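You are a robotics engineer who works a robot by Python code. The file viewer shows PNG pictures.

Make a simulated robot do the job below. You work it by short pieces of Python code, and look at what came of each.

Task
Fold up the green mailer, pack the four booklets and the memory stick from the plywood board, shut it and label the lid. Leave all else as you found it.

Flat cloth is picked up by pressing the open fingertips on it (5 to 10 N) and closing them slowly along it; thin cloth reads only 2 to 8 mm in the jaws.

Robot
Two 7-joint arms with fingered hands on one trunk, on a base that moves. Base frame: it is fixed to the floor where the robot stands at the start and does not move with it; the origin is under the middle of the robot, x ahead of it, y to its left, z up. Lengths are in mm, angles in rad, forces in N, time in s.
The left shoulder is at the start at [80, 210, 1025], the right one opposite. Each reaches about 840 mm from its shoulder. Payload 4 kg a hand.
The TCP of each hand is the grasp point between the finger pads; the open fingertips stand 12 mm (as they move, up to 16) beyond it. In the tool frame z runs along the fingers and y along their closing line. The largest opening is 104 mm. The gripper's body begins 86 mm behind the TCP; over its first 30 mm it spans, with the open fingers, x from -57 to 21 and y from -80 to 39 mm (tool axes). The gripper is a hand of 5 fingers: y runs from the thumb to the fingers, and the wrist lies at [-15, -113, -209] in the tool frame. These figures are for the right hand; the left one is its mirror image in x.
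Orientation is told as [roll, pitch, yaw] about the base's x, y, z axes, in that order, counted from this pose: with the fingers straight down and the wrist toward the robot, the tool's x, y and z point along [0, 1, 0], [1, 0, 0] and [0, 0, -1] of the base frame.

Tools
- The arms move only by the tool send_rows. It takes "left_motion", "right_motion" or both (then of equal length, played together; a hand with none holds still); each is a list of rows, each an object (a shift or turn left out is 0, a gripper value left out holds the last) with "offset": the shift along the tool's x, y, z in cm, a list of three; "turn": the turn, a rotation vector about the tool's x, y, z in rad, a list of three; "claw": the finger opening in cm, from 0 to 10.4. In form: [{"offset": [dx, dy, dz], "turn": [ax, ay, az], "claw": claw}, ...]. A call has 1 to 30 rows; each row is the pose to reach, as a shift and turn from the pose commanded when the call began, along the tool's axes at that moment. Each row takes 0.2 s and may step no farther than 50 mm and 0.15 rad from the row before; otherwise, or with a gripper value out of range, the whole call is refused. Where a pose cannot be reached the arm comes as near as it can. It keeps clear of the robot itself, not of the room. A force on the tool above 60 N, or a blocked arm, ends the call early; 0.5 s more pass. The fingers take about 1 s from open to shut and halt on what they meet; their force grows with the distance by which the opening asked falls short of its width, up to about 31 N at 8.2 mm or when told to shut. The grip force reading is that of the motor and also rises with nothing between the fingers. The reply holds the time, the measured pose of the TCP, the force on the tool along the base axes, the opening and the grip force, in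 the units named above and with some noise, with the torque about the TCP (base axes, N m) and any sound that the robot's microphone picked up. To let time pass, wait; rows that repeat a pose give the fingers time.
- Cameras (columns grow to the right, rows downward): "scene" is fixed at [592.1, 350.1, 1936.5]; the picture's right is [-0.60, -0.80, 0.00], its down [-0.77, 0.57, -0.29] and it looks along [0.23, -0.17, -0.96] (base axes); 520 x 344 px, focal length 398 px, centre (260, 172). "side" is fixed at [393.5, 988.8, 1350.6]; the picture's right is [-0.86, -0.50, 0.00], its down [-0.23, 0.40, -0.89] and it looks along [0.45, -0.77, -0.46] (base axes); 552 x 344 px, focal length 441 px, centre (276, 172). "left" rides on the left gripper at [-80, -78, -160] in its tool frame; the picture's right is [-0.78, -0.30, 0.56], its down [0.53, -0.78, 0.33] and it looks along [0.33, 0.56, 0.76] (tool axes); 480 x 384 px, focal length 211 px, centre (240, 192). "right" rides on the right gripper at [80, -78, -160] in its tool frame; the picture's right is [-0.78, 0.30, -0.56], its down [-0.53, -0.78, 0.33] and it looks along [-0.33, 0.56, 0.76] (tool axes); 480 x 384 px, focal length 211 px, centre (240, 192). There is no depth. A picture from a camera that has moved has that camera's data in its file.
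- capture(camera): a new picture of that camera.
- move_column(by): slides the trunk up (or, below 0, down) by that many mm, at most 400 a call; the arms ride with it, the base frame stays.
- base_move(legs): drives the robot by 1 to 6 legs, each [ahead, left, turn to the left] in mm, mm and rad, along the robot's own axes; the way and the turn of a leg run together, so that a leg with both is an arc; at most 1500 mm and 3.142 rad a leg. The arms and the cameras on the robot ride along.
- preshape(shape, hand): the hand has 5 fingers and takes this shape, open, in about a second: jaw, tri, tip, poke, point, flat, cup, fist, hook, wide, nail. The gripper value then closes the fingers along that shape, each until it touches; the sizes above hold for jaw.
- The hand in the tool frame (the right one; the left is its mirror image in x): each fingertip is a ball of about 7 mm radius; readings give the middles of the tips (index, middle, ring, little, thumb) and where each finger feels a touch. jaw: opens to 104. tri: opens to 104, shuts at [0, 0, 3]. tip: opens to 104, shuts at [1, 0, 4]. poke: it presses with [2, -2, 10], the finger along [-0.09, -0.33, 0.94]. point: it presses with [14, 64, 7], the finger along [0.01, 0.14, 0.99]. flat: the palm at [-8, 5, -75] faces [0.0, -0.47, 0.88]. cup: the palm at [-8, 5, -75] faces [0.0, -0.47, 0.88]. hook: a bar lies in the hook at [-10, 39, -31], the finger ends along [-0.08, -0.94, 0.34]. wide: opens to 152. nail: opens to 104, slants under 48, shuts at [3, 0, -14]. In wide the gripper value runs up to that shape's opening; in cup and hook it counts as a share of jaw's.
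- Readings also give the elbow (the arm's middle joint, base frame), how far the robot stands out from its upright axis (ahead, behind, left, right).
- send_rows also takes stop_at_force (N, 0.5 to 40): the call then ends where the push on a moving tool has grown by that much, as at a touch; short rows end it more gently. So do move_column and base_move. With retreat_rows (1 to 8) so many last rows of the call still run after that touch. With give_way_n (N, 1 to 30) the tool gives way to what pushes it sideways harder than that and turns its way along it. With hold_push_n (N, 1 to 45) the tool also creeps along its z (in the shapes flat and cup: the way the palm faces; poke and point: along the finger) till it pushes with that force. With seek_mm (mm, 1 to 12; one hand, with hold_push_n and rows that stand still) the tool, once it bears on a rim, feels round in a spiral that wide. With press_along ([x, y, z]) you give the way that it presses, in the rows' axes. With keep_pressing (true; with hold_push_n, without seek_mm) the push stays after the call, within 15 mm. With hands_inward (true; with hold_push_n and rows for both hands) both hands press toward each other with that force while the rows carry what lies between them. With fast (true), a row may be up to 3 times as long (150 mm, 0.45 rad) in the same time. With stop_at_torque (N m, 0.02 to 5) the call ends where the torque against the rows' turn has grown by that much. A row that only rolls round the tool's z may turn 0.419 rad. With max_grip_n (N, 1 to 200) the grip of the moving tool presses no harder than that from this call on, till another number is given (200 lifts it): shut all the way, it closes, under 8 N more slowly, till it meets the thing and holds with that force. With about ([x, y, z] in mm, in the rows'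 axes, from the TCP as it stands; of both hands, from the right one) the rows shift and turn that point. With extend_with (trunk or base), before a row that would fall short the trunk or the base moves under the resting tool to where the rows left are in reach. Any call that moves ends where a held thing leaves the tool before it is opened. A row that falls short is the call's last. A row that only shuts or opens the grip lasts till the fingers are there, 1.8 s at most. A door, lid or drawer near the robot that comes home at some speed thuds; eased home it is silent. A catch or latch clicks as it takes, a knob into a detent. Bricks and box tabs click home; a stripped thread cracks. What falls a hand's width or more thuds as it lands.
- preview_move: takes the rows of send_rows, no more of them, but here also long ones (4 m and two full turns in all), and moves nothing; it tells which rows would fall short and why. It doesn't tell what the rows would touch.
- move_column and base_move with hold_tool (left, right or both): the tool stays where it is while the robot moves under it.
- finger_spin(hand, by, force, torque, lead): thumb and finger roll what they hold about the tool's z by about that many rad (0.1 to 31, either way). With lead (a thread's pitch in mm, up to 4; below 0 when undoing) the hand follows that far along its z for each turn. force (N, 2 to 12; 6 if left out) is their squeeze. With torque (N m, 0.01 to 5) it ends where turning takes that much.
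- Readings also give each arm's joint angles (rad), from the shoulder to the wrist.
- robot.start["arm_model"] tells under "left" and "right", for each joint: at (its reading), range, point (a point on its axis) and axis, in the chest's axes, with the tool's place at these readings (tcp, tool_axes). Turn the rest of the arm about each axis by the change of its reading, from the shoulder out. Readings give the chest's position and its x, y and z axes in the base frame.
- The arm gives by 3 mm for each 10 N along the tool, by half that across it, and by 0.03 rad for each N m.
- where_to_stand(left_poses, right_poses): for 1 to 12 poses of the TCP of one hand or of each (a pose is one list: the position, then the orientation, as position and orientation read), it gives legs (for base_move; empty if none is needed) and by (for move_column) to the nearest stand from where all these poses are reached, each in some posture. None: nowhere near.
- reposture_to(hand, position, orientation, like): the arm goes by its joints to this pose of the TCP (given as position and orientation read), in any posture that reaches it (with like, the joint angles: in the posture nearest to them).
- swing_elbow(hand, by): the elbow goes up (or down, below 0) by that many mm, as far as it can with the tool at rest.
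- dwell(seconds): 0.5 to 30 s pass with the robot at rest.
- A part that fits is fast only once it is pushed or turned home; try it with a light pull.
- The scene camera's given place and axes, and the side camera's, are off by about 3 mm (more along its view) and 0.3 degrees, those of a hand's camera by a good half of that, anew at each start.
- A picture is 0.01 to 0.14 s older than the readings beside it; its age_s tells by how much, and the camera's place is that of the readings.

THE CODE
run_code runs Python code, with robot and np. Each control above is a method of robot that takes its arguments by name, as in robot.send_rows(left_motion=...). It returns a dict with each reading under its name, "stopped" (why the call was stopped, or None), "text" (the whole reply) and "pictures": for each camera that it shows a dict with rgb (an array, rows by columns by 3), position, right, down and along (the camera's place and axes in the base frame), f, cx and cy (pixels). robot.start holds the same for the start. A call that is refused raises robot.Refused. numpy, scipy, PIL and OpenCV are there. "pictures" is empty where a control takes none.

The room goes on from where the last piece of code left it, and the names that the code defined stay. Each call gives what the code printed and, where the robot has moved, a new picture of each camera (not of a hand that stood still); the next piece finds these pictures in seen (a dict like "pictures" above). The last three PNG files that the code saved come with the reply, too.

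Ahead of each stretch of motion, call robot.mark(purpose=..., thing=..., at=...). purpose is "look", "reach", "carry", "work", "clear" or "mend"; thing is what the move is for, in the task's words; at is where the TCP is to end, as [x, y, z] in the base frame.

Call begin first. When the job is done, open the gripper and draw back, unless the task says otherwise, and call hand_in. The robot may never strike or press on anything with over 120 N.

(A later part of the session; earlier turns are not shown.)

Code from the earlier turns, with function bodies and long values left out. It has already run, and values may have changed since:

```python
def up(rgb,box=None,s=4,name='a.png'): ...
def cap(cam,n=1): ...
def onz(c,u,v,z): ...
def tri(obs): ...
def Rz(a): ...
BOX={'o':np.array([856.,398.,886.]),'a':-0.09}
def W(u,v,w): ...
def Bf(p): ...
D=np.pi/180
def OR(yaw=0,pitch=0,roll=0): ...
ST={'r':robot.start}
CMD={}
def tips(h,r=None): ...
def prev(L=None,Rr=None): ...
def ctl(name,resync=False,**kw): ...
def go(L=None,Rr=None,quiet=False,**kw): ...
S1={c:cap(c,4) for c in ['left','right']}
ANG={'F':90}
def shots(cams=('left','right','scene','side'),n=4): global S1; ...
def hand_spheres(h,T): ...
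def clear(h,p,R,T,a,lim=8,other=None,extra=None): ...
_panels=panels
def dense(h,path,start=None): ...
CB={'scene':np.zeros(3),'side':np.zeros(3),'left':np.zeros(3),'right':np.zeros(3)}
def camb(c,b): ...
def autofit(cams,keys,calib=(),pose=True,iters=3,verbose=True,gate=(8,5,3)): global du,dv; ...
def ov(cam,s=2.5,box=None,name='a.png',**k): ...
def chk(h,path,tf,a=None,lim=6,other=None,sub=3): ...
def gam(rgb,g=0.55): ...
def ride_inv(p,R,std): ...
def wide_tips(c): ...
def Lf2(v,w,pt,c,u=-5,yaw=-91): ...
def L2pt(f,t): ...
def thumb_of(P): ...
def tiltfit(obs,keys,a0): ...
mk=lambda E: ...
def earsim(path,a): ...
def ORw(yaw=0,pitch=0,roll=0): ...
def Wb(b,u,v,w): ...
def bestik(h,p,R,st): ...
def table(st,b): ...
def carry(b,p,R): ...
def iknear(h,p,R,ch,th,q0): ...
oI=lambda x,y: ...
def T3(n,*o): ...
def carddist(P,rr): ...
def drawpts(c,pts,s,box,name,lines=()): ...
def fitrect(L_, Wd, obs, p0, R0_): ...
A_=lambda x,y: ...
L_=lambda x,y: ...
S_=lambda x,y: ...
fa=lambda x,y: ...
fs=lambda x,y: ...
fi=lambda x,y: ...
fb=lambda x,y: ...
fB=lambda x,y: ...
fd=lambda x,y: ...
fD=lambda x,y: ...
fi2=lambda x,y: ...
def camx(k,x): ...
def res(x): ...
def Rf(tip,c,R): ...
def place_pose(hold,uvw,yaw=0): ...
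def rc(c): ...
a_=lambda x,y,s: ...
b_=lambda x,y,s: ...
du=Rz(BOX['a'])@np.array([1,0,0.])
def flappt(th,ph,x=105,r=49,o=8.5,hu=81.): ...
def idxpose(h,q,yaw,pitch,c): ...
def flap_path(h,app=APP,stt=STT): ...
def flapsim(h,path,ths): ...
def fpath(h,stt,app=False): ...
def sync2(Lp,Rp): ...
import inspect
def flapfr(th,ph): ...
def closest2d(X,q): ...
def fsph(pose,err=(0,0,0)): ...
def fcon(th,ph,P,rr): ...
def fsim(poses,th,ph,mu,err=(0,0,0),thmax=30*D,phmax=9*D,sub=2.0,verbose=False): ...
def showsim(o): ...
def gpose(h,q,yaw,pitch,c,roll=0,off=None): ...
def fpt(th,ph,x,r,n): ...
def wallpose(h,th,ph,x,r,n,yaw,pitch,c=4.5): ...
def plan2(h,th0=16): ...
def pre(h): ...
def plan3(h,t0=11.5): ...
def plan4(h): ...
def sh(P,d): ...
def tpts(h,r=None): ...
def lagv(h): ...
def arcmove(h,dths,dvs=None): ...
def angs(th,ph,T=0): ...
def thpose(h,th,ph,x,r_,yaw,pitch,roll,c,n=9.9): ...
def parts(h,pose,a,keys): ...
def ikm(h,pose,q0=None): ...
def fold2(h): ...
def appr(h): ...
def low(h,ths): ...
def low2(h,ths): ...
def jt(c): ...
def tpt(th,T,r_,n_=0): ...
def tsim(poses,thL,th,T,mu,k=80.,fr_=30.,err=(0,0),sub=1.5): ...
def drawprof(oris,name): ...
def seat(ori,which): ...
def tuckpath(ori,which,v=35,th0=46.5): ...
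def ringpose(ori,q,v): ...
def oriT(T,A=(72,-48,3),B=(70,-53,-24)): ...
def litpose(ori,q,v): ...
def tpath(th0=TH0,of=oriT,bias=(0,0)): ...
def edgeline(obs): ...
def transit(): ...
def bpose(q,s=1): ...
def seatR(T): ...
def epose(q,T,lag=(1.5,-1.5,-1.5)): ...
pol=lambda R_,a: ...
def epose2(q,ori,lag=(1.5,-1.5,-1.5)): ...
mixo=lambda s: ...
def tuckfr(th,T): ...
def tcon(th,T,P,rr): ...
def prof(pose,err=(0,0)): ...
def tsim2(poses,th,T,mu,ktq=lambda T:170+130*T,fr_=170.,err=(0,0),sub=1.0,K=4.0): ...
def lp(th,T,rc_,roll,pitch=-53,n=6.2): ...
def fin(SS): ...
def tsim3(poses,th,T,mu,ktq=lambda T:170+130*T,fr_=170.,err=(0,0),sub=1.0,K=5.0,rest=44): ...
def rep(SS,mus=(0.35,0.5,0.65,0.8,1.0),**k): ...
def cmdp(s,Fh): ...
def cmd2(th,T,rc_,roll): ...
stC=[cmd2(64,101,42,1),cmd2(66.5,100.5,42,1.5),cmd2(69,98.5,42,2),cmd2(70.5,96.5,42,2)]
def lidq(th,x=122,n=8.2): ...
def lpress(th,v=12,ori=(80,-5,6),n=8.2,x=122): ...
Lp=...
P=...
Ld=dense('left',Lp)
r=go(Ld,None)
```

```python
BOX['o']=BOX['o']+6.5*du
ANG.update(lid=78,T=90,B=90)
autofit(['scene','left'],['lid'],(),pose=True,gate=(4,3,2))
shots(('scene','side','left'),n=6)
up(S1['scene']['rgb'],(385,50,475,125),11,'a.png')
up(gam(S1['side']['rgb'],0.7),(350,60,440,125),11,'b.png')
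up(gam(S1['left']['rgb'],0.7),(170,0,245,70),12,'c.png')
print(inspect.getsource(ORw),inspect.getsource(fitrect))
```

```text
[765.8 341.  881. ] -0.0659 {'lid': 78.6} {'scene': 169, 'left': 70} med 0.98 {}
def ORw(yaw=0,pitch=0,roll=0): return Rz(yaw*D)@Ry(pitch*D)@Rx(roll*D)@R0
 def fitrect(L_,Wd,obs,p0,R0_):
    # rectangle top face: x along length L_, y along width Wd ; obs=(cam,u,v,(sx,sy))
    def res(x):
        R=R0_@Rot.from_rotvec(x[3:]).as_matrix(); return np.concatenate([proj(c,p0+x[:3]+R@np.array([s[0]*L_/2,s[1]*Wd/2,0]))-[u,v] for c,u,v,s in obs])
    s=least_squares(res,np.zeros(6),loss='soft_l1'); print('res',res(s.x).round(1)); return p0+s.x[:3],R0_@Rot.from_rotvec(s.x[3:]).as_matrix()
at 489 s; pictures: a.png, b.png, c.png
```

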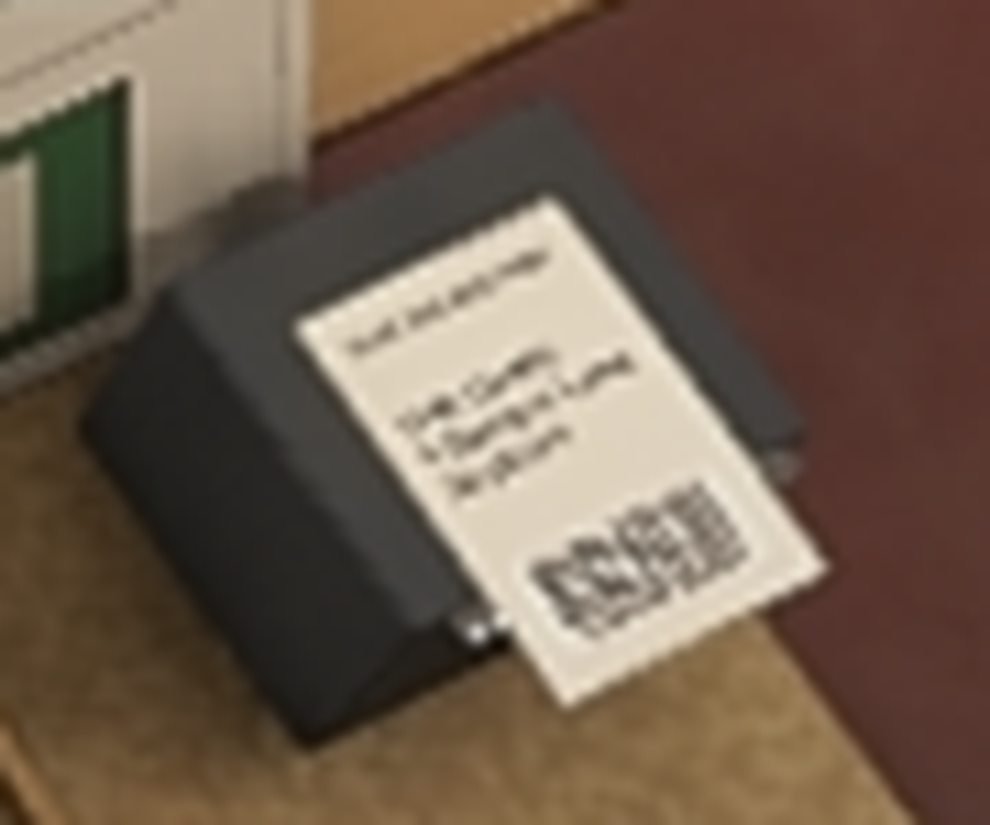

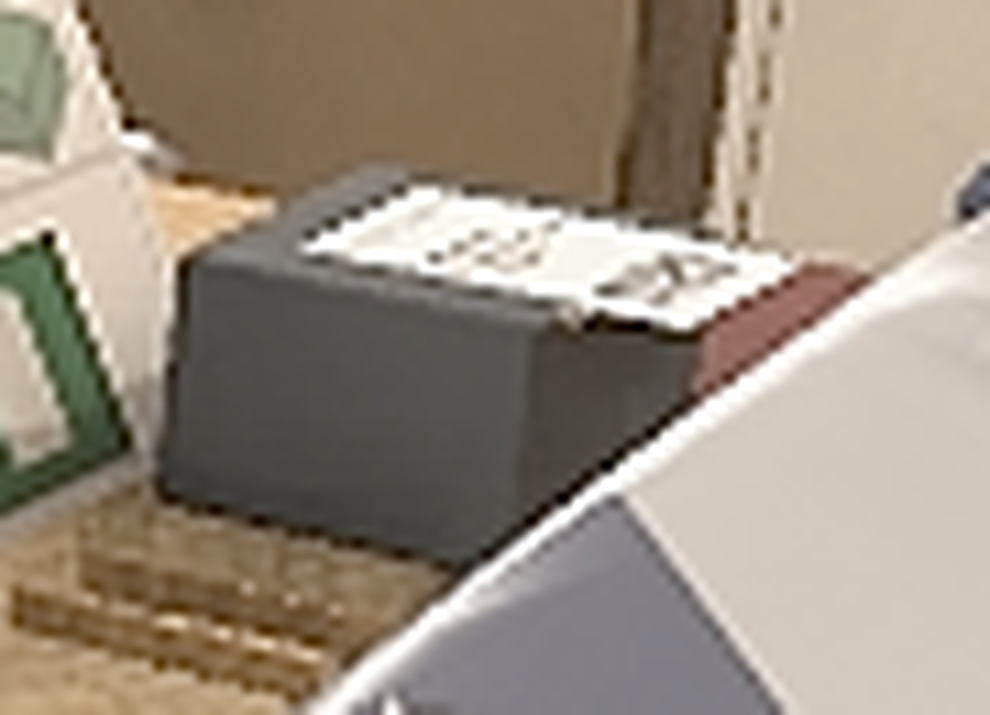

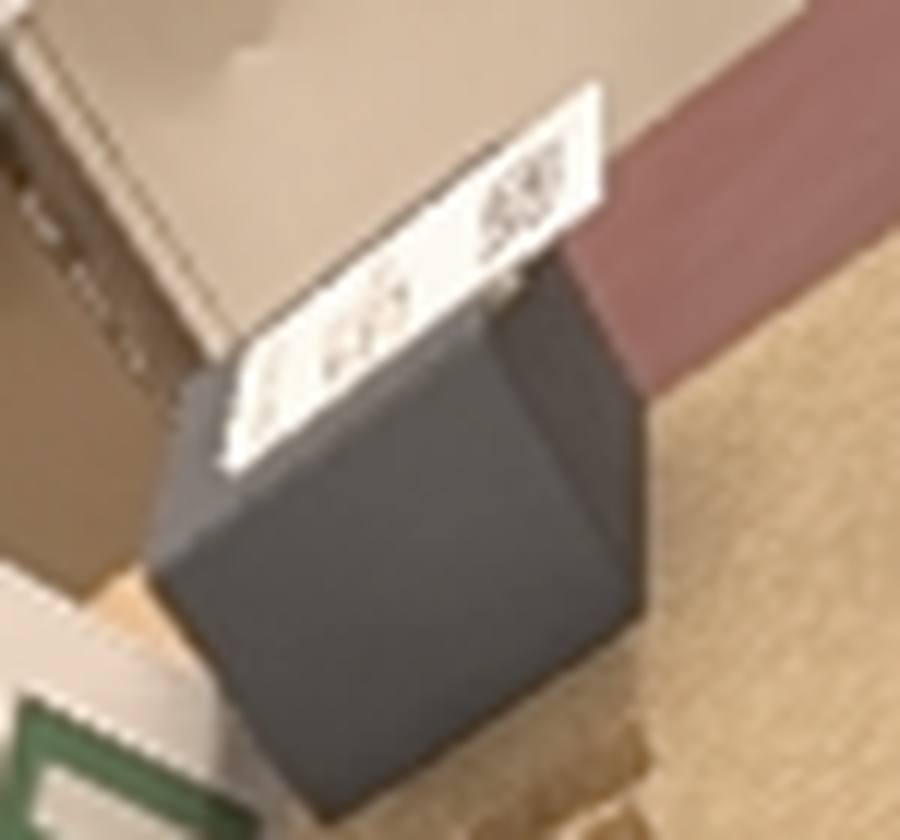

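```python
cS=camb(S1['scene'],CB['scene']); cD=camb(S1['side'],CB['side']); cL=camb(S1['left'],CB['left'])
fS=lambda p:tuple(np.array(p)/11+(385,50)); fD=lambda p:tuple(np.array(p)/11+(350,60)); fL_=lambda p:tuple(np.array(p)/12+(170,0))
LC={}
for n,s_,d_,l_ in [('FL',(292,322),(297,250),(222,475)),('FR',(552,195),(415,186),(240,345)),('NR',(830,570),(800,262),(600,80)),('NL',(570,712),(690,330),(606,198)),('barL',(472,632),(570,316),(500,290))]:
    p,e=tri([(cS,*fS(s_)),(cD,*fD(d_)),(cL,*fL_(l_))]); LC[n]=p; print(n,p.round(1),np.round(e,1).tolist())
near=(LC['NL']+LC['NR'])/2; far=(LC['FL']+LC['FR'])/2; ax=(far-near)/np.linalg.norm(far-near); print(near,far,np.degrees(np.arctan2(ax[1],ax[0])),np.linalg.norm(far-near),np.linalg.norm(LC['NL']-LC['NR']),(LC['barL']-near)@ax)
r=ST['r']; chest=np.array(r['chest position']); head=r['robot x, y, heading'][2]
Q0={h:np.array(r[h+'_joint angles']) for h in ('left','right')}; print(Q0['right'])
```

```text
FL [ 796.8 -324.3  965.5] [[0.4, 0.2], [-0.7, -0.0], [0.2, -0.1]]
FR [ 785.5 -399.6  967.4] [[-0.1, -0.2], [-0.3, -0.0], [0.4, -0.2]]
NR [ 670.  -383.7  964.5] [[-0.2, -0.4], [-0.4, 0.3], [0.4, -0.7]]
NL [ 680.3 -306.5  963.6] [[-0.1, -0.3], [-0.4, 0.4], [0.2, -0.7]]
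barL [ 711.1 -301.7  964.1] [[-0.4, -0.5], [-0.2, 0.3], [0.4, -0.8]]
[ 675.2 -345.1  964. ] [ 791.2 -362.   966.4] -8.283465973100673 117.25424498431288 77.93246707459907 29.31272874785201
[ 0.6  1.3 -2.4  1.8  1.3  0.6 -0.2]
at 489 s; pictures: none, as the robot has not moved
```

```python
LY=-8.3; lax=np.array([np.cos(LY*D),np.sin(LY*D),0]); lay=np.array([-np.sin(LY*D),np.cos(LY*D),0])
NEAR=np.array([675.,-342,965])
p0,Ra=CMD['right']; print(p0)
Rway=[(p0-14*du+[0,0,4],Ra,4.0),(np.array([606,285,968.]),ORw(60,-52,1),4.0),(np.array([598,190,1005.]),ORw(48,-56,0),3.8),(np.array([594,40,1022.]),ORw(30,-61,0),3.6),(np.array([596,-130,1018.]),ORw(12,-66,0),3.4),(np.array([604,-262,995.]),ORw(-2,-69,0),3.2),(NEAR-52*lax+[0,0,4],ORw(LY,-70,0),3.0)]
Rd=dense('right',Rway); print(len(Rd))
_=prev(None,Rd)
for P in Rd[::3]+[Rd[-1]]:
    names,C,rr=hand_spheres('right',jt(P[2])); Pw=P[0]+C@P[1].T; i=np.argmin(Pw[:,2]-rr); print(P[0].round(),names[i],(Pw[i]).round(),(Pw[i,2]-rr[i]).round())
grasp=(NEAR+12*lax,ORw(LY,-70,0),3.0); plc=(W(-43,0,116),OR(0,-68,0),0.)
print(ikm('right',grasp),ikm('right',plc))
_=prev(None,[Rd[0],Rd[4],Rd[8],Rd[-1],grasp,(grasp[0]+[0,0,60],grasp[1],0),(np.array([690,0,1040.]),ORw(-6,-69,0),0),(plc[0]+[0,0,30],plc[1],0),plc])
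```

```text
[634.2 320.8 937.3]
19
every row is in reach
right fingertips at the last pose, as now bent (base frame): [[637.0, -330.0, 995.0], [634.0, -347.0, 995.0], [628.0, -363.0, 997.0], [614.0, -379.0, 1003.0], [616.0, -333.0, 944.0]]
[620. 322. 941.] th3 [614. 308. 919.] 910.0
[603. 253. 980.] th2 [579. 225. 958.] 949.0
[ 597.  152. 1009.] th2 [569. 131. 985.] 975.0
[ 594.   40. 1022.] wrist [ 396.  -92. 1024.] 976.0
[ 596.  -88. 1019.] wrist [ 372. -169. 1006.] 958.0
[ 601. -218. 1003.] wrist [ 366. -244.  976.] 928.0
[ 624. -334.  969.] wrist [ 389. -315.  934.] 886.0
[ 624. -334.  969.] wrist [ 389. -315.  934.] 886.0
(0.0, 0.13) (0.0, 0.35)
every row is in reach
right fingertips at the last pose, as now bent (base frame): [[736.0, 349.0, 1023.0], [734.0, 332.0, 1023.0], [730.0, 316.0, 1025.0], [717.0, 299.0, 1031.0], [714.0, 345.0, 972.0]]
at 489 s; pictures: scene, side
```

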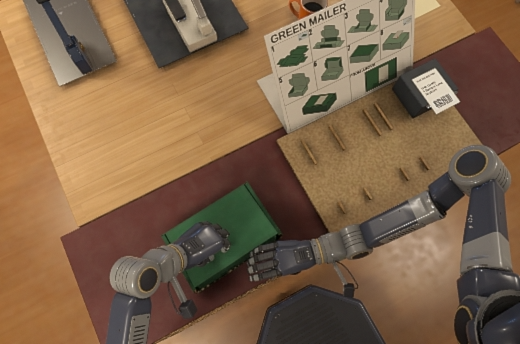

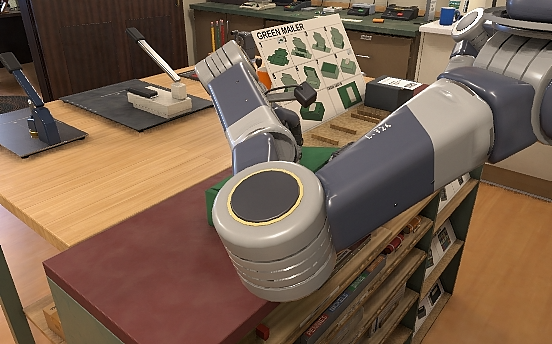

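```python
pL,RL=CMD['left']
Ld=[(pL+Rz(BOX['a'])@np.array(d,float),RL,2.0) for d in [(-0.8,0,-5),(-1.5,0,-10),(-2,0,-15),(-2.3,0,-20),(-2.5,0,-24)]]
robot.mark(purpose='reach',thing='label (left hand presses the lid shut meanwhile)',at=(NEAR+12*lax).round().tolist())
r=go(Ld,Rd)
print(tpts('left'),r['left_wrist_force'],r.get('sound'))
print(r['text'][-900:])
```

```text
t 494.5 stopped: None
  left box [-40.5  30.4  91.6] ypr [-80.8  -5.2  -6. ] F [-0.7 -0.6  0.8] w 20.1 g 0.0 lag [-1.5 -0.3  1.3]
  right box [ -98.1 -683.3   90.8] ypr [ -4.6 -69.6   0.3] F [-0.2 -0.2  0.7] w 29.8 g 0.1 lag [ 0.6 -0.1 -2.8]
  > left_touch: [-, -, -, -, [-2.2, -20.0, 11.8]]
  > left joints allow a turn about the tool's z of: [2.443, -3.316]
  > right joints allow a turn about the tool's z of: [1.745, -2.094]
[None, None, None, None, array([-46.9,  48.5,  78.3])] [-0.7, -0.6, 0.8] None
, -1.461, 1.676, 1.803, -1.232, -0.775]
left_elbow: [540.3, 719.2, 1116.6]
right_position: [622.9, -334.4, 971.8]
right_orientation: [0.005, -1.214, -0.147]
right_wrist_force: [-0.2, -0.2, 0.7]
right_moment: [0.02, 0.02, 0.01]
right_width: 29.8
right_gripper_force: 0.1
right_shape: jaw
right_fingertips: [[6.0, 22.5, 4.2], [-11.7, 21.4, 3.9], [-27.4, 23.7, 0.2], [-42.4, 24.6, -12.4], [0.1, -23.1, 3.0]]
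right_joint angles: [1.716, 1.299, -2.36, 1.119, 1.107, 1.211, 0.38]
right_elbow: [215.4, -202.3, 1158.0]
left joints allow a turn about the tool's z of: [2.443, -3.316]
right joints allow a turn about the tool's z of: [1.745, -2.094]
trunk travel left (down, up): [-603.0, 237.0]
robot x, y, heading: [269.0, 290.4, -0.159]
stands out: [511.0, 270.0, 538.0, 628.0]
chest position: [272.4, 292.3, 1225.4]
chest axes: [[0.9875, -0.1574, -0.0016], [0.1574, 0.9875, 0.0007], [0.0015, -0.0009, 1.0]]
at 495 s; pictures: scene, right, left, side
```

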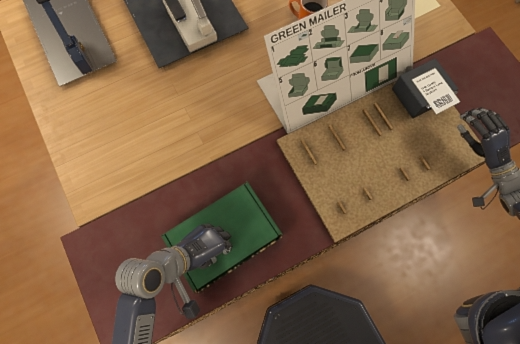

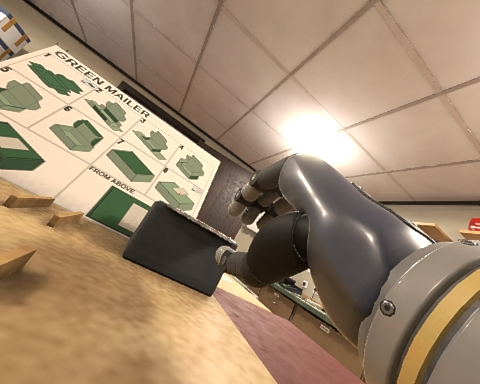

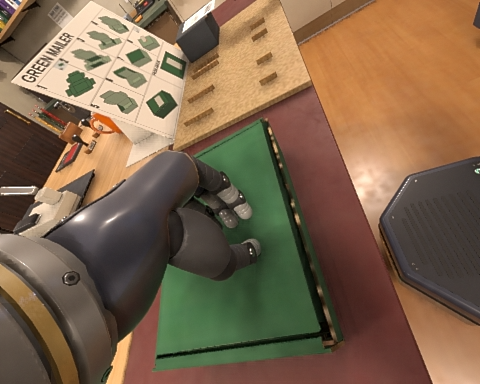

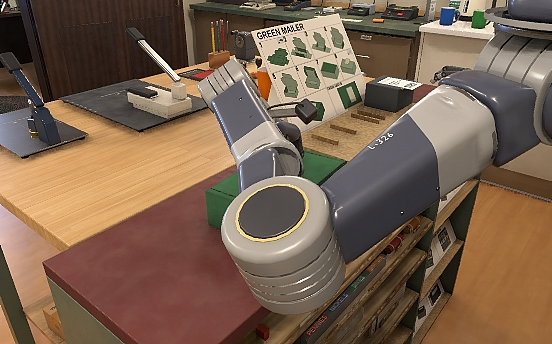

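```python
pL,RL=CMD['left']
robot.mark(purpose='work',thing='lid of the green mailer',at=(pL+[0,0,-4]).round().tolist())
r=go([(pL+[0,0,-2.5],RL,2.0),(pL+[0,0,-5],RL,2.0),(pL+[0,0,-7.5],RL,2.0)],None,stop_at_force=5)
print(tpts('left'),r['left_wrist_force'],[l for l in r['text'].split('\n') if 'sound' in l or 'click' in l])
shots(('left',),n=4)
up(gam(S1['left']['rgb'],0.7),(140,100,380,384),3.6,'a.png')
```

```text
t 495.6 stopped: None
  left box [-40.7  31.3  85.1] ypr [-80.7  -5.2  -5.9] F [ 0.1 -0.9  3.6] w 19.4 g 0.1 lag [-1.2 -1.2  0.3]
  > left_touch: [-, -, -, -, [6.0, -19.2, 10.9]]
  > left joints allow a turn about the tool's z of: [2.443, -3.316]
[None, None, None, None, array([-38.9,  50. ,  71.9])] [0.0, -0.9, 3.6] []
at 496 s; pictures: scene, left, side, a.png
```

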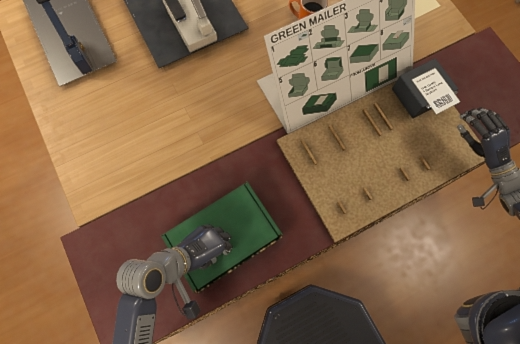

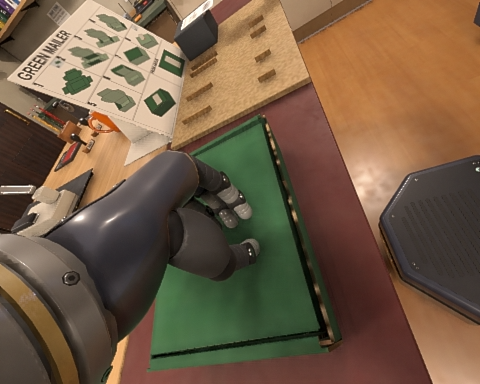

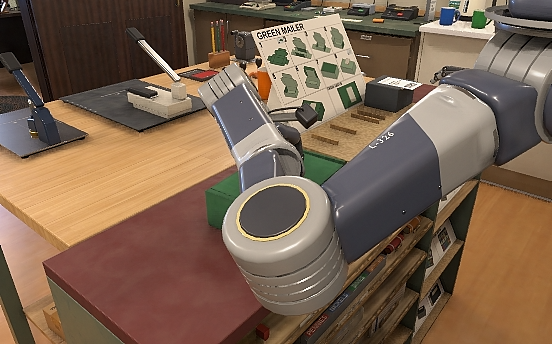

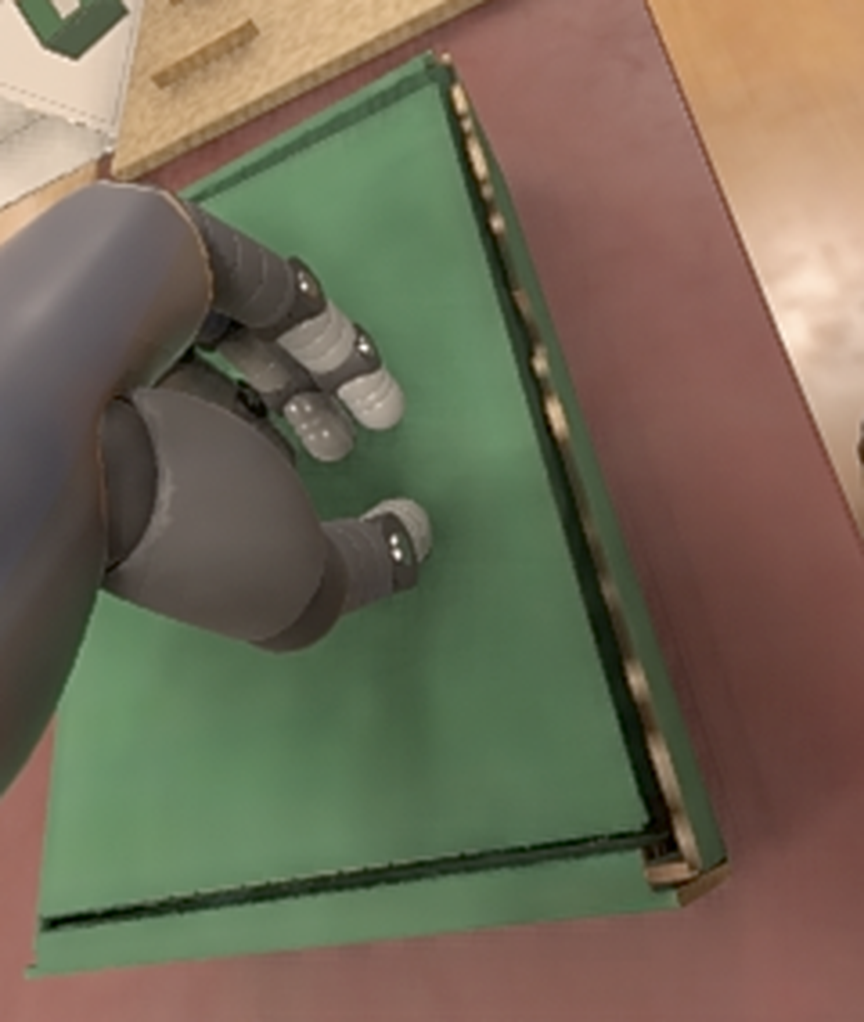

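```python
r=ctl('dwell',False,seconds=0.5)
shots(('right','scene','side','left'),n=6); S1['rightC']=rc(S1['right'])
cR=camb(S1['rightC'],CB['rightC'])
up(gam(S1['right']['rgb'],0.7),(145,185,260,270),9,'a.png')
drawpts(cR,[LC[k] for k in ('NL','NR','FL','FR','barL')]+list(tips('right')),9,(145,185,260,270),'b.png')
drawpts(camb(S1['scene'],CB['scene']),[LC[k] for k in ('NL','NR','FL','FR')]+list(tips('right')),8,(400,55,520,165),'c.png')
print(cR['position'],tips('right').round(1))
```

```text
t 496.1 stopped: None
  left box [-40.8  31.2  85.1] ypr [-80.8  -5.   -5.7] F [-0.1 -0.4  3.4] w 19.5 g 0.1 lag [-1.1 -1.1  0.3]
  right box [ -98.1 -683.6   90.5] ypr [ -4.6 -69.6   0.3] F [ 1.4 -0.   0.2] w 29.8 g 0.1 lag [ 0.6  0.2 -2.5]
  > left_mean force: [-0.28, -0.53, 3.55]
  > left_touch: [-, -, -, -, [6.0, -18.5, 10.9]]
  > right_mean force: [-0.13, -0.03, 0.19]
[ 457.5 -228.7  955.3] [[ 635.4 -330.5  991.1]
 [ 632.3 -347.9  990.2]
 [ 627.4 -363.1  993.6]
 [ 613.9 -376.3  998.8]
 [ 617.7 -333.8  948.8]]
at 496 s; pictures: scene, side, a.png, b.png, c.png
```

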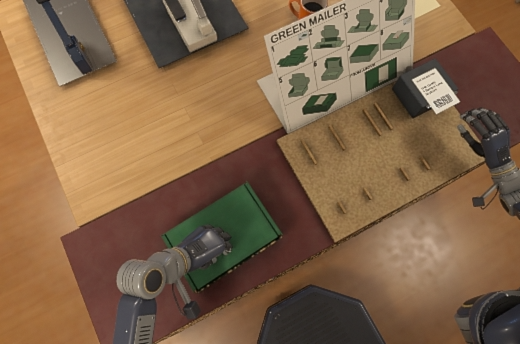

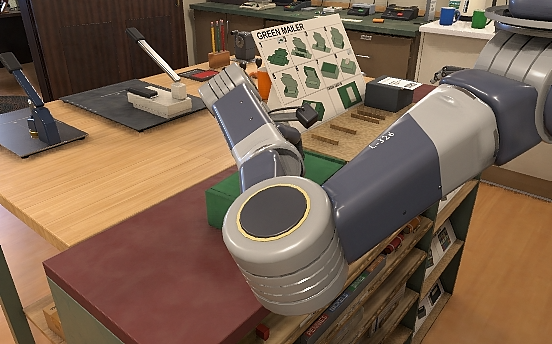

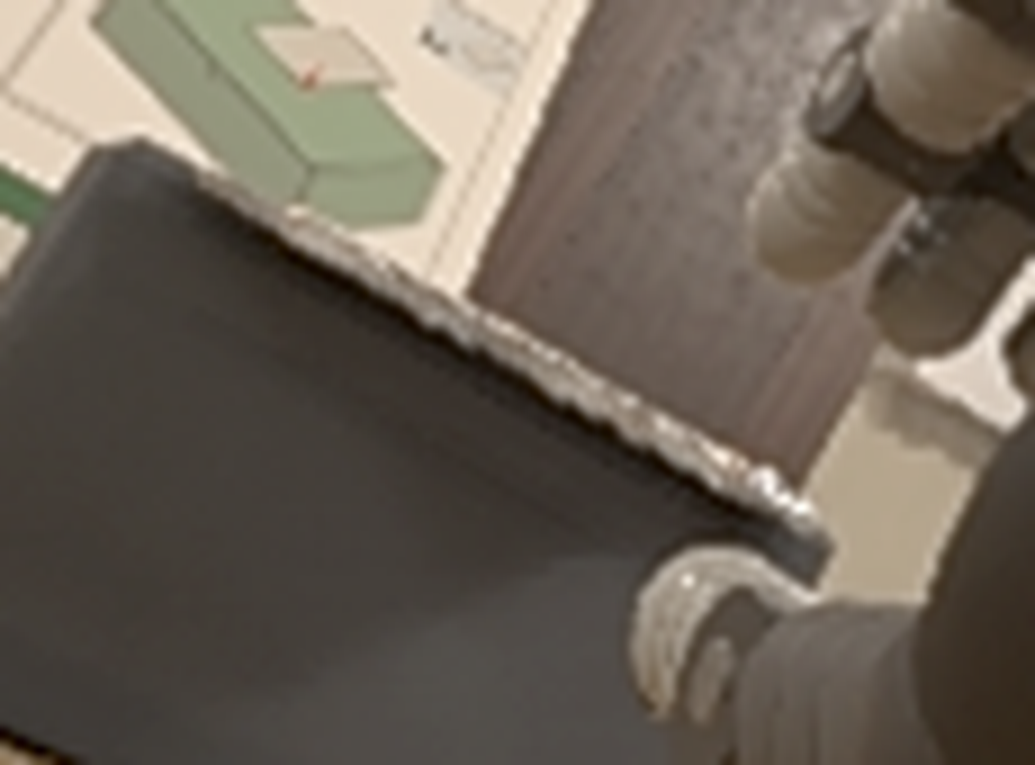

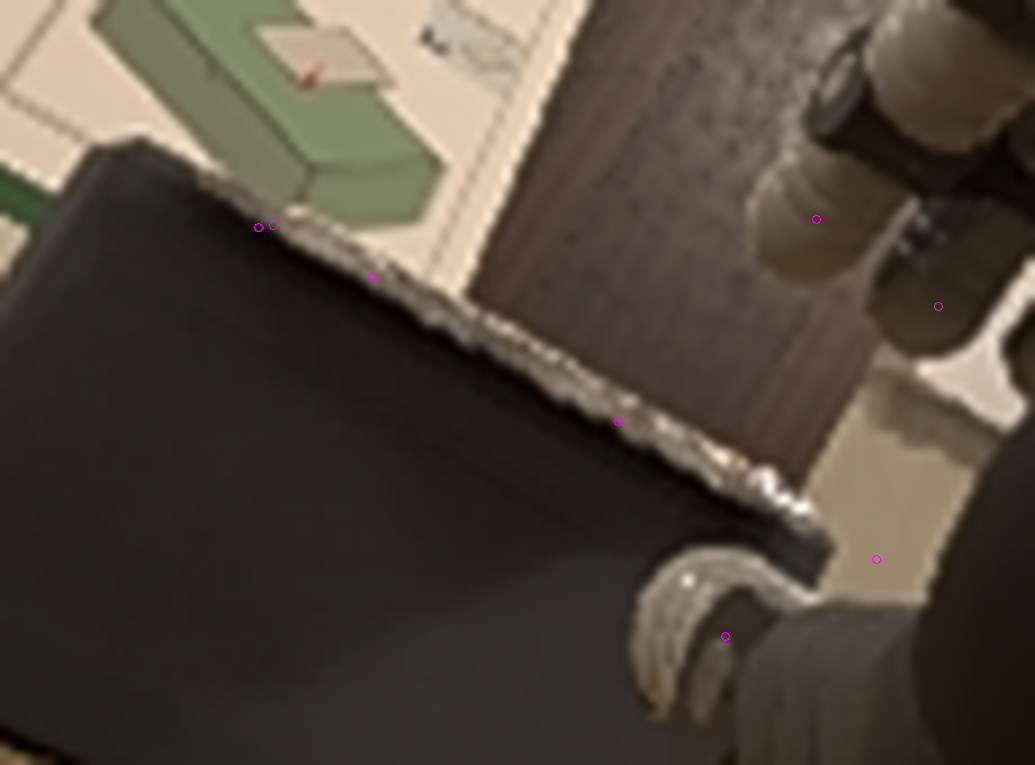

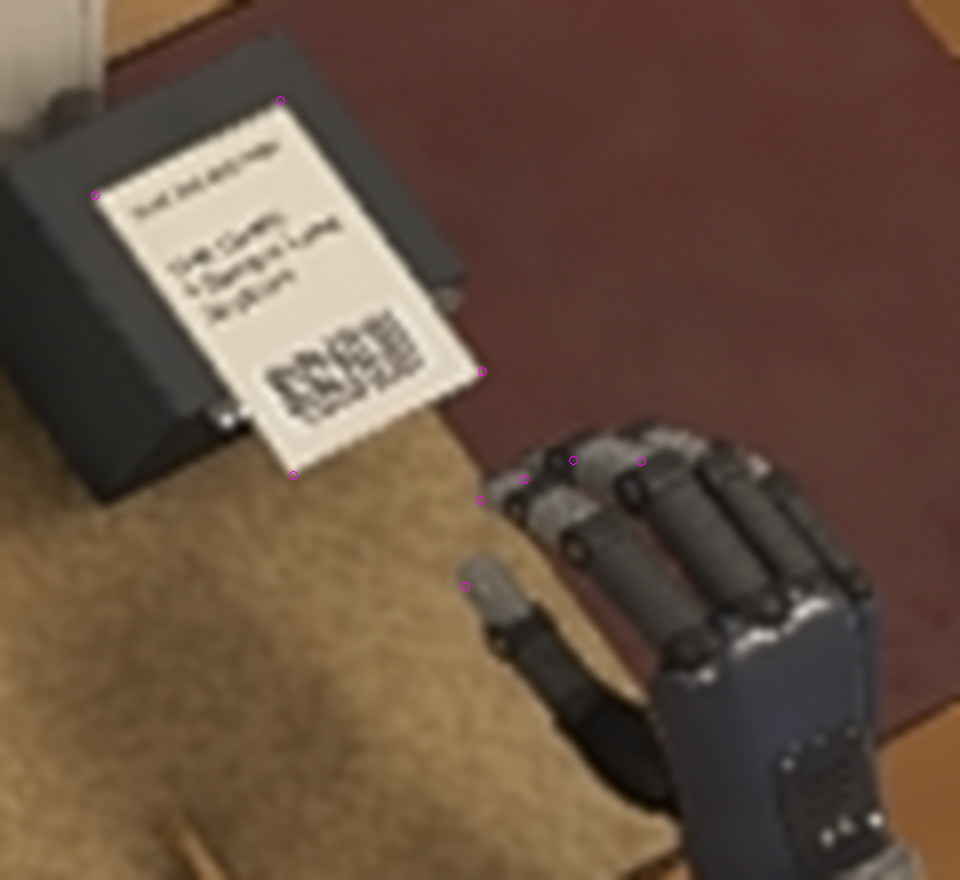

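```python
cS=camb(S1['scene'],CB['scene'])
fS2=lambda p:tuple(np.array(p)/11+(385,50)-np.array([2.1,-0.9])); fR_=lambda p:tuple(np.array(p)/9+(145,185))
for n,s_,r_ in [('NL',(570,712),(289,208)),('NR',(830,570),(772,474)),('barL',(462,632),(197,180))]:
    print(n,*tri([(cS,*fS2(s_)),(cR,*fR_(r_))]))
for n,s_ in [('FL',(292,322)),('FR',(552,195)),('NR',(830,570)),('NL',(570,712))]: print(n,onz(cS,*fS2(s_),966.5).round(1))
```

```text
NL [ 681.3 -295.3  966.8] [array([-0.8,  0.3]), array([ 2., -0.])]
NR [ 672.  -368.4  969.5] [array([-1.8,  0.4]), array([ 3.6, -0.1])]
barL [ 712.4 -291.3  964.9] [array([-0.4,  0.2]), array([ 1.1, -0. ])]
FL [ 799.2 -316.5  966.5]
FR [ 786.5 -393.5  966.5]
NR [ 670.3 -375.3  966.5]
NL [ 680.8 -297.8  966.5]
at 496 s; pictures: none, as the robot has not moved
```

```python
NEAR=np.array([676.,-336,966.5]); RG=ORw(LY,-70,0); G=NEAR+12*lax+[0,0,-1.0]
Rp=[(G-38*lax+[0,0,2],RG,2.6),(G-16*lax+[0,0,.5],RG,2.2),(G-5*lax,RG,1.9),(G,RG,1.8)]
pL,RL=CMD['left']
Lp=[(pL+[0,0,16],RL,2.0),gpose('left',(-22,38,122),80,-5,2,5),gpose('left',(6,66,135),80,-4,2,3),gpose('left',(30,92,138),80,-3,2,2)]
Lp,Rp=sync2(Lp,Rp); print(len(Lp))
robot.mark(purpose='reach',thing='label',at=G.round().tolist())
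r=go(Lp,Rp)
print(r['right_position'],tips('right').round(1),r.get('right_touch'))
shots(('right','scene','side','left'),n=4); S1['rightC']=rc(S1['right'])
up(gam(S1['right']['rgb'],0.7),(160,170,300,300),7,'a.png')
up(S1['scene']['rgb'],(400,55,520,165),8,'b.png')
ANG.update(lid=92,T=86)
ov('left',2.2,None,'c.png',only=['lid','F','SL','SR'])
```

```text
4
t 497.5 stopped: None
  left box [ 35.4 109.2 138.5] ypr [-80.1  -3.3  -1.8] F [-0.2  0.1 -0.1] w 18.5 g 0.0 lag [-2.3  0.7  2.2]
  right box [ -35.4 -681.7   86.7] ypr [ -4.6 -69.6   0.3] F [ 0.7 -0.2  0.3] w 19.8 g 0.2 lag [ 2.3 -0.7 -2.2]
  > left joints allow a turn about the tool's z of: [1.92, -3.84]
  > right joints allow a turn about the tool's z of: [1.571, -2.269]
[685.6, -336.9, 967.7] [[ 693.9 -332.   980.2]
 [ 693.6 -349.7  982.3]
 [ 688.  -364.1  983.6]
 [ 675.9 -377.7  989.5]
 [ 682.8 -336.6  955. ]] None
Traceback (most recent call last):
  File "code66", line 49, in ov
    def ov(cam,s=2.5,box=None,name='a.png',**k): overlay(camb(S1[cam],CB[cam]),ANG,s,box,name,**k)
                                                 ~~~~~~~^^^^^^^^^^^^^^^^^^^^^^^^^^^^^^^^^^^^^^^^^^
  File "code23", line 30, in overlay
    for k,pts in panels(a).items():
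                 ~~~~~~^^^
  File "code50", line 4, in panels
    out=_panels(a); g=lambda k:a.get(k,0)*D
  File "code23", line 13, in panels
    Tb=Tr((0,0,1.2)); hu,hv,H=G['hu'],G['hv'],G['H']
                              ~^^^^^^
IndexError: only integers, slices (`:`), ellipsis (`...`), numpy.newaxis (`None`) and integer or boolean arrays are valid indices
at 498 s; pictures: scene, right, left, side, a.png, b.png
```

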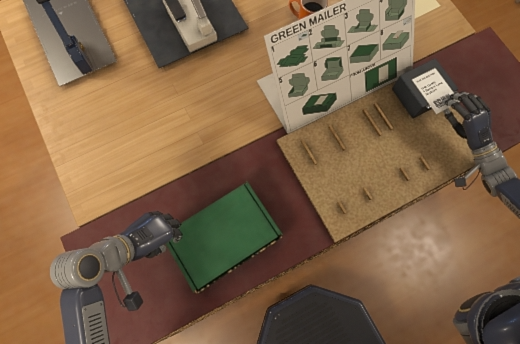

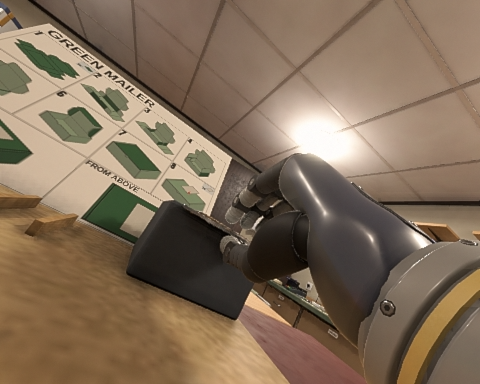

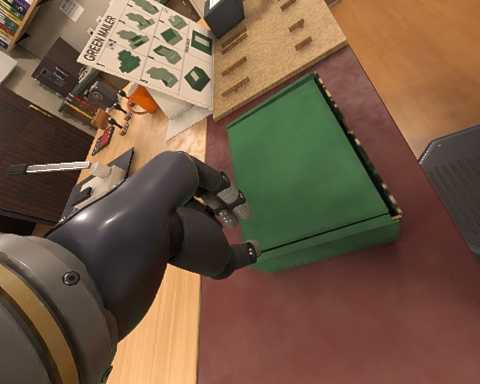

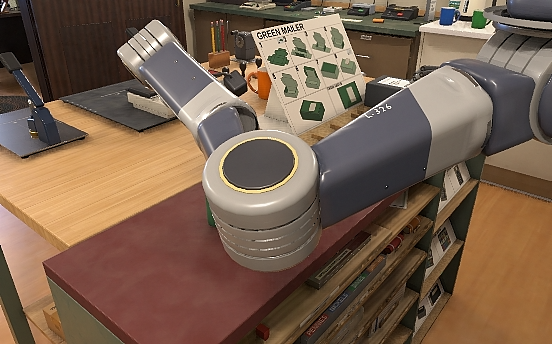

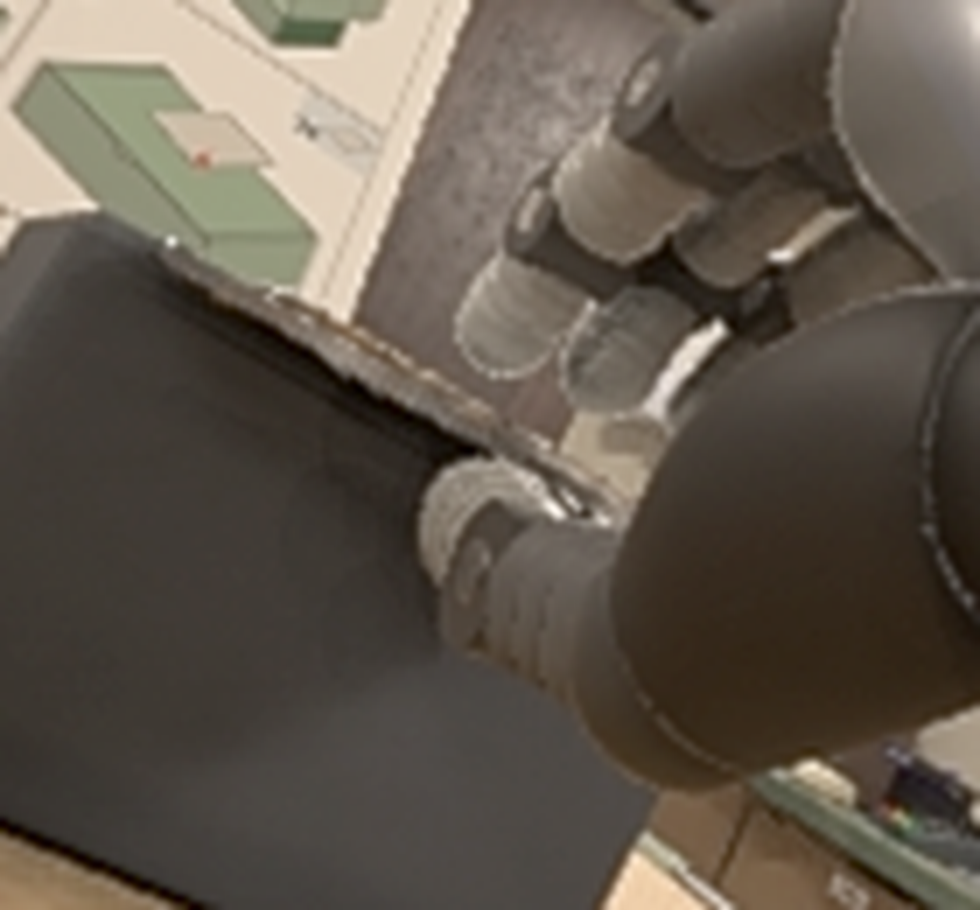

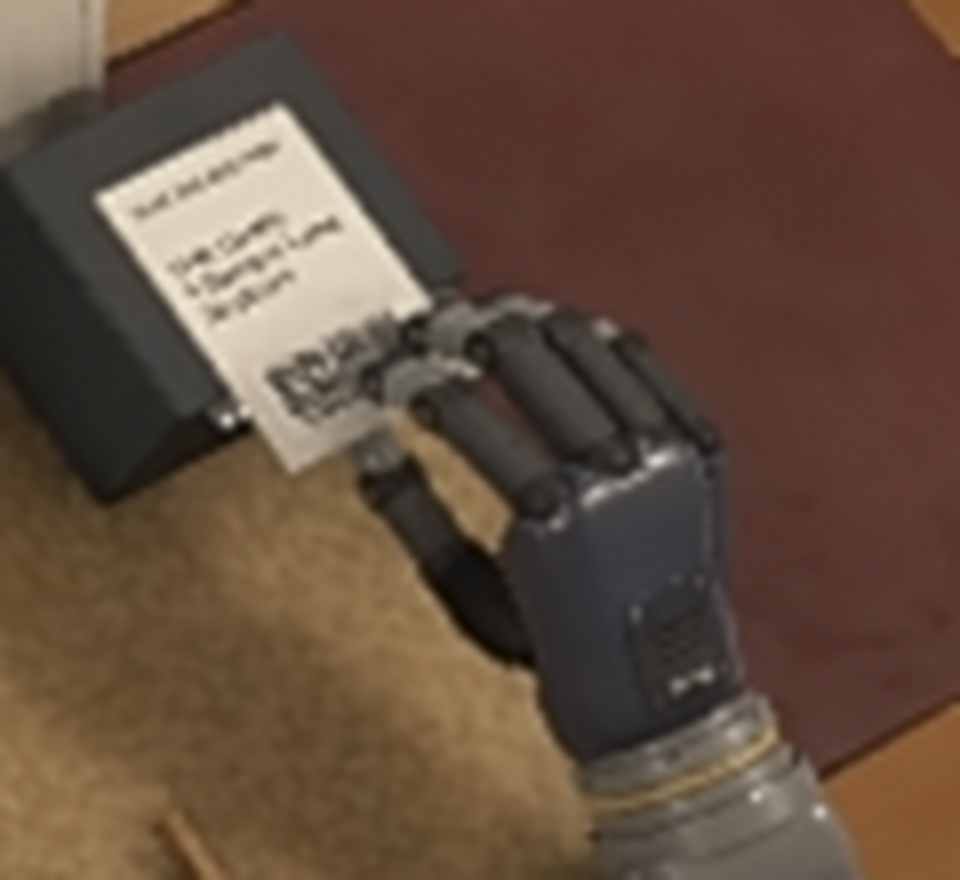

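```python
GP=G.copy()
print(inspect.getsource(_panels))
import re
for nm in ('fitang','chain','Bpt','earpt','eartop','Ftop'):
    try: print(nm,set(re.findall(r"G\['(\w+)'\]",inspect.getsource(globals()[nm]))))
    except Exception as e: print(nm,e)
c8=cap('right',12)
up(gam(c8['rgb'],0.9),(150,135,235,225),11,'a.png')
up(gam(c8['rgb'],0.9),(0,50,240,250),4.3,'b.png')
```

```text
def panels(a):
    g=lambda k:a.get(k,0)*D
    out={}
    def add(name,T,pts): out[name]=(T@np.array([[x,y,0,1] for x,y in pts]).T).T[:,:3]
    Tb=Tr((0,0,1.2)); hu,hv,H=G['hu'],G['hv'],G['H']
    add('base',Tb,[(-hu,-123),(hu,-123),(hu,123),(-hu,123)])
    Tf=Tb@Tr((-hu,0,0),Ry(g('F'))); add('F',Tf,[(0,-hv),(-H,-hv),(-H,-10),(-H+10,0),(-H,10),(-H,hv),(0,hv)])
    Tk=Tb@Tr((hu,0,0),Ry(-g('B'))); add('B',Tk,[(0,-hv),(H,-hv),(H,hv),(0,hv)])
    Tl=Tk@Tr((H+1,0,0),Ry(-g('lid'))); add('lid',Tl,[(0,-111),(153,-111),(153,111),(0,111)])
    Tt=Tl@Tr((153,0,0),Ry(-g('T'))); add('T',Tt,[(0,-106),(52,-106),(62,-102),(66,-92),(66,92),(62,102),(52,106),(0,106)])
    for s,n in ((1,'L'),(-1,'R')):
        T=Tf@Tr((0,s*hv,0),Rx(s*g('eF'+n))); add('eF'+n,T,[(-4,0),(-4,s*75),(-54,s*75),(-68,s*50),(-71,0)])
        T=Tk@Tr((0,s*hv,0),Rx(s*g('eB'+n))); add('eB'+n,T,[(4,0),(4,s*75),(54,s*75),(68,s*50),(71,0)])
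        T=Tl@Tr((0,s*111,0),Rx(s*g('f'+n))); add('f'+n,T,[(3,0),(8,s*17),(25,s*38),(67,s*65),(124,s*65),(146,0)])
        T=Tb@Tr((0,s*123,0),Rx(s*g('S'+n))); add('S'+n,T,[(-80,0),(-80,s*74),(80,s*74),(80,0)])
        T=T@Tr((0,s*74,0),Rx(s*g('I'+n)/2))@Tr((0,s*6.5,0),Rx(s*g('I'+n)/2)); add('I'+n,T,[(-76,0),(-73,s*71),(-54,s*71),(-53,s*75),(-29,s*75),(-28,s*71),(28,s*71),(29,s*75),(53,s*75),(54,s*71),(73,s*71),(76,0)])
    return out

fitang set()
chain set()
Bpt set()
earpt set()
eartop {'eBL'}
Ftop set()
at 498 s; pictures: a.png, b.png
```

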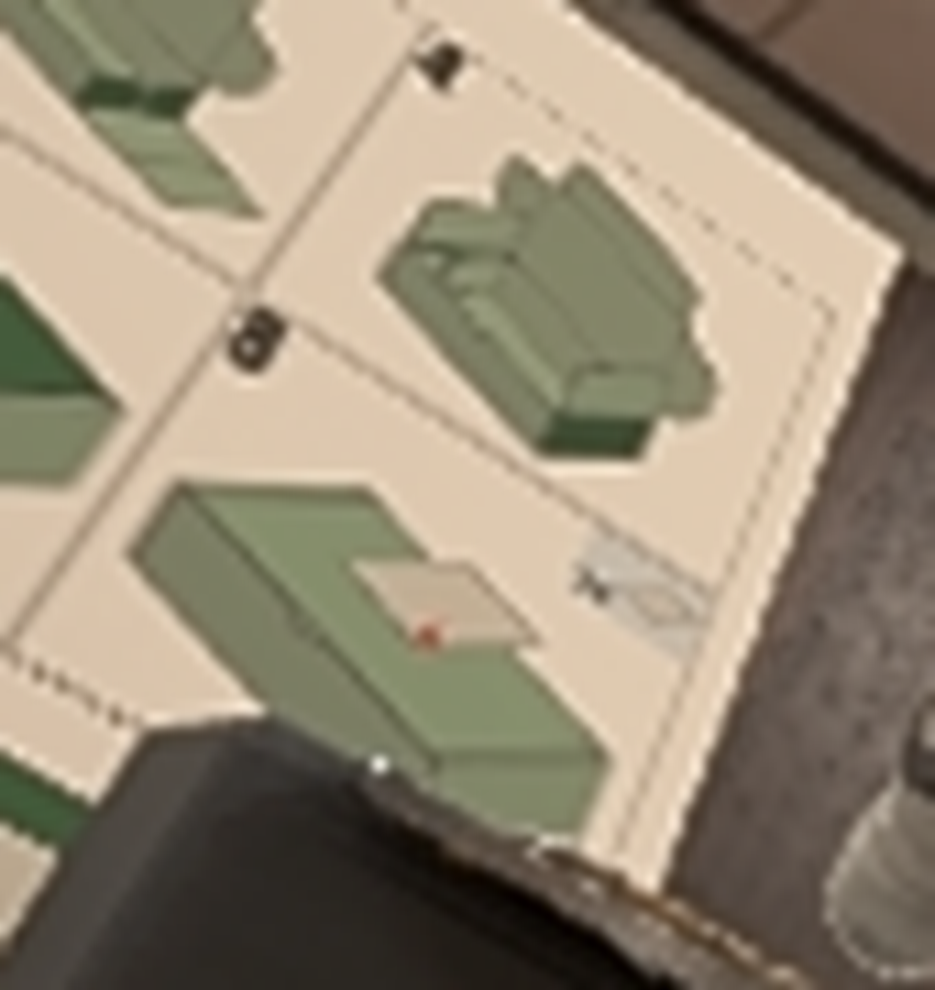

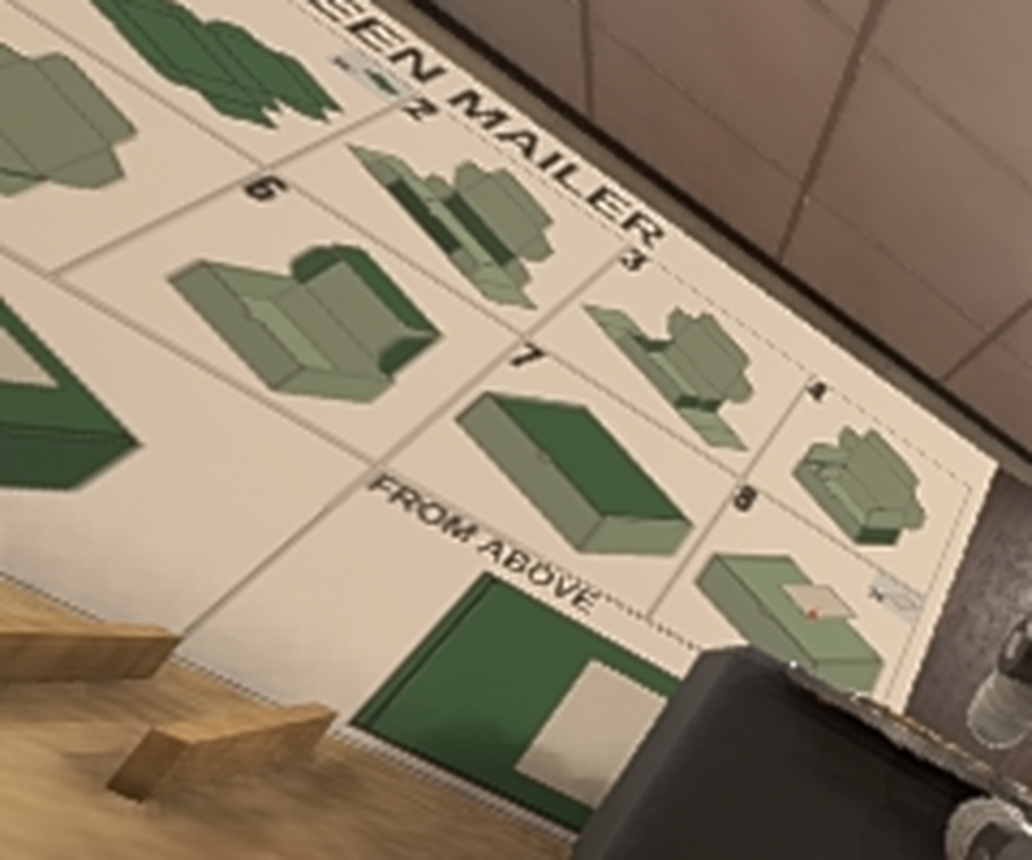

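```python
G={'hu':79.,'hv':119.,'H':73.5}
G2=GP+2.5*lax
r=go(None,[(G2,RG,1.0),(G2,RG,0.0),(G2,RG,0.0),(G2,RG,0.0)],max_grip_n=8)
print(r['right_position'],r['right_fingertips'],r.get('right_touch'),r['right_width'],r['right_gripper_force'])
shots(('right','scene'),n=4); S1['rightC']=rc(S1['right'])
up(gam(S1['right']['rgb'],0.7),(160,170,300,300),7,'a.png')
up(S1['scene']['rgb'],(400,55,520,165),8,'b.png')
```

```text
t 499.2 stopped: None
  right box [ -32.3 -681.3   87.9] ypr [ -4.1 -69.7  -0.2] F [0.5 0.  1.9] w 0.0 g 7.4 lag [ 1.7 -1.3 -3.4]
  > left_mean force: [-0.34, -0.27, -0.02]
  > right_mean force: [-0.36, -0.07, 1.63]
  > right_touch: [[5.7, 1.8, 5.2], [-12.0, 2.6, 5.8], [-28.0, -0.1, 1.7], -, [0.1, -2.9, -2.1]]
  > right joints allow a turn about the tool's z of: [1.571, -2.269]
[688.7, -336.7, 968.9] [[6.9, 5.8, 3.6], [-13.0, 7.0, 3.3], [-28.5, 4.8, 1.3], [-43.7, 2.8, -12.5], [0.0, -6.0, 3.0]] [[5.7, 1.8, 5.2], [-12.0, 2.6, 5.8], [-28.0, -0.1, 1.7], None, [0.1, -2.9, -2.1]] 0.0 7.4
at 499 s; pictures: scene, right, side, a.png, b.png
```

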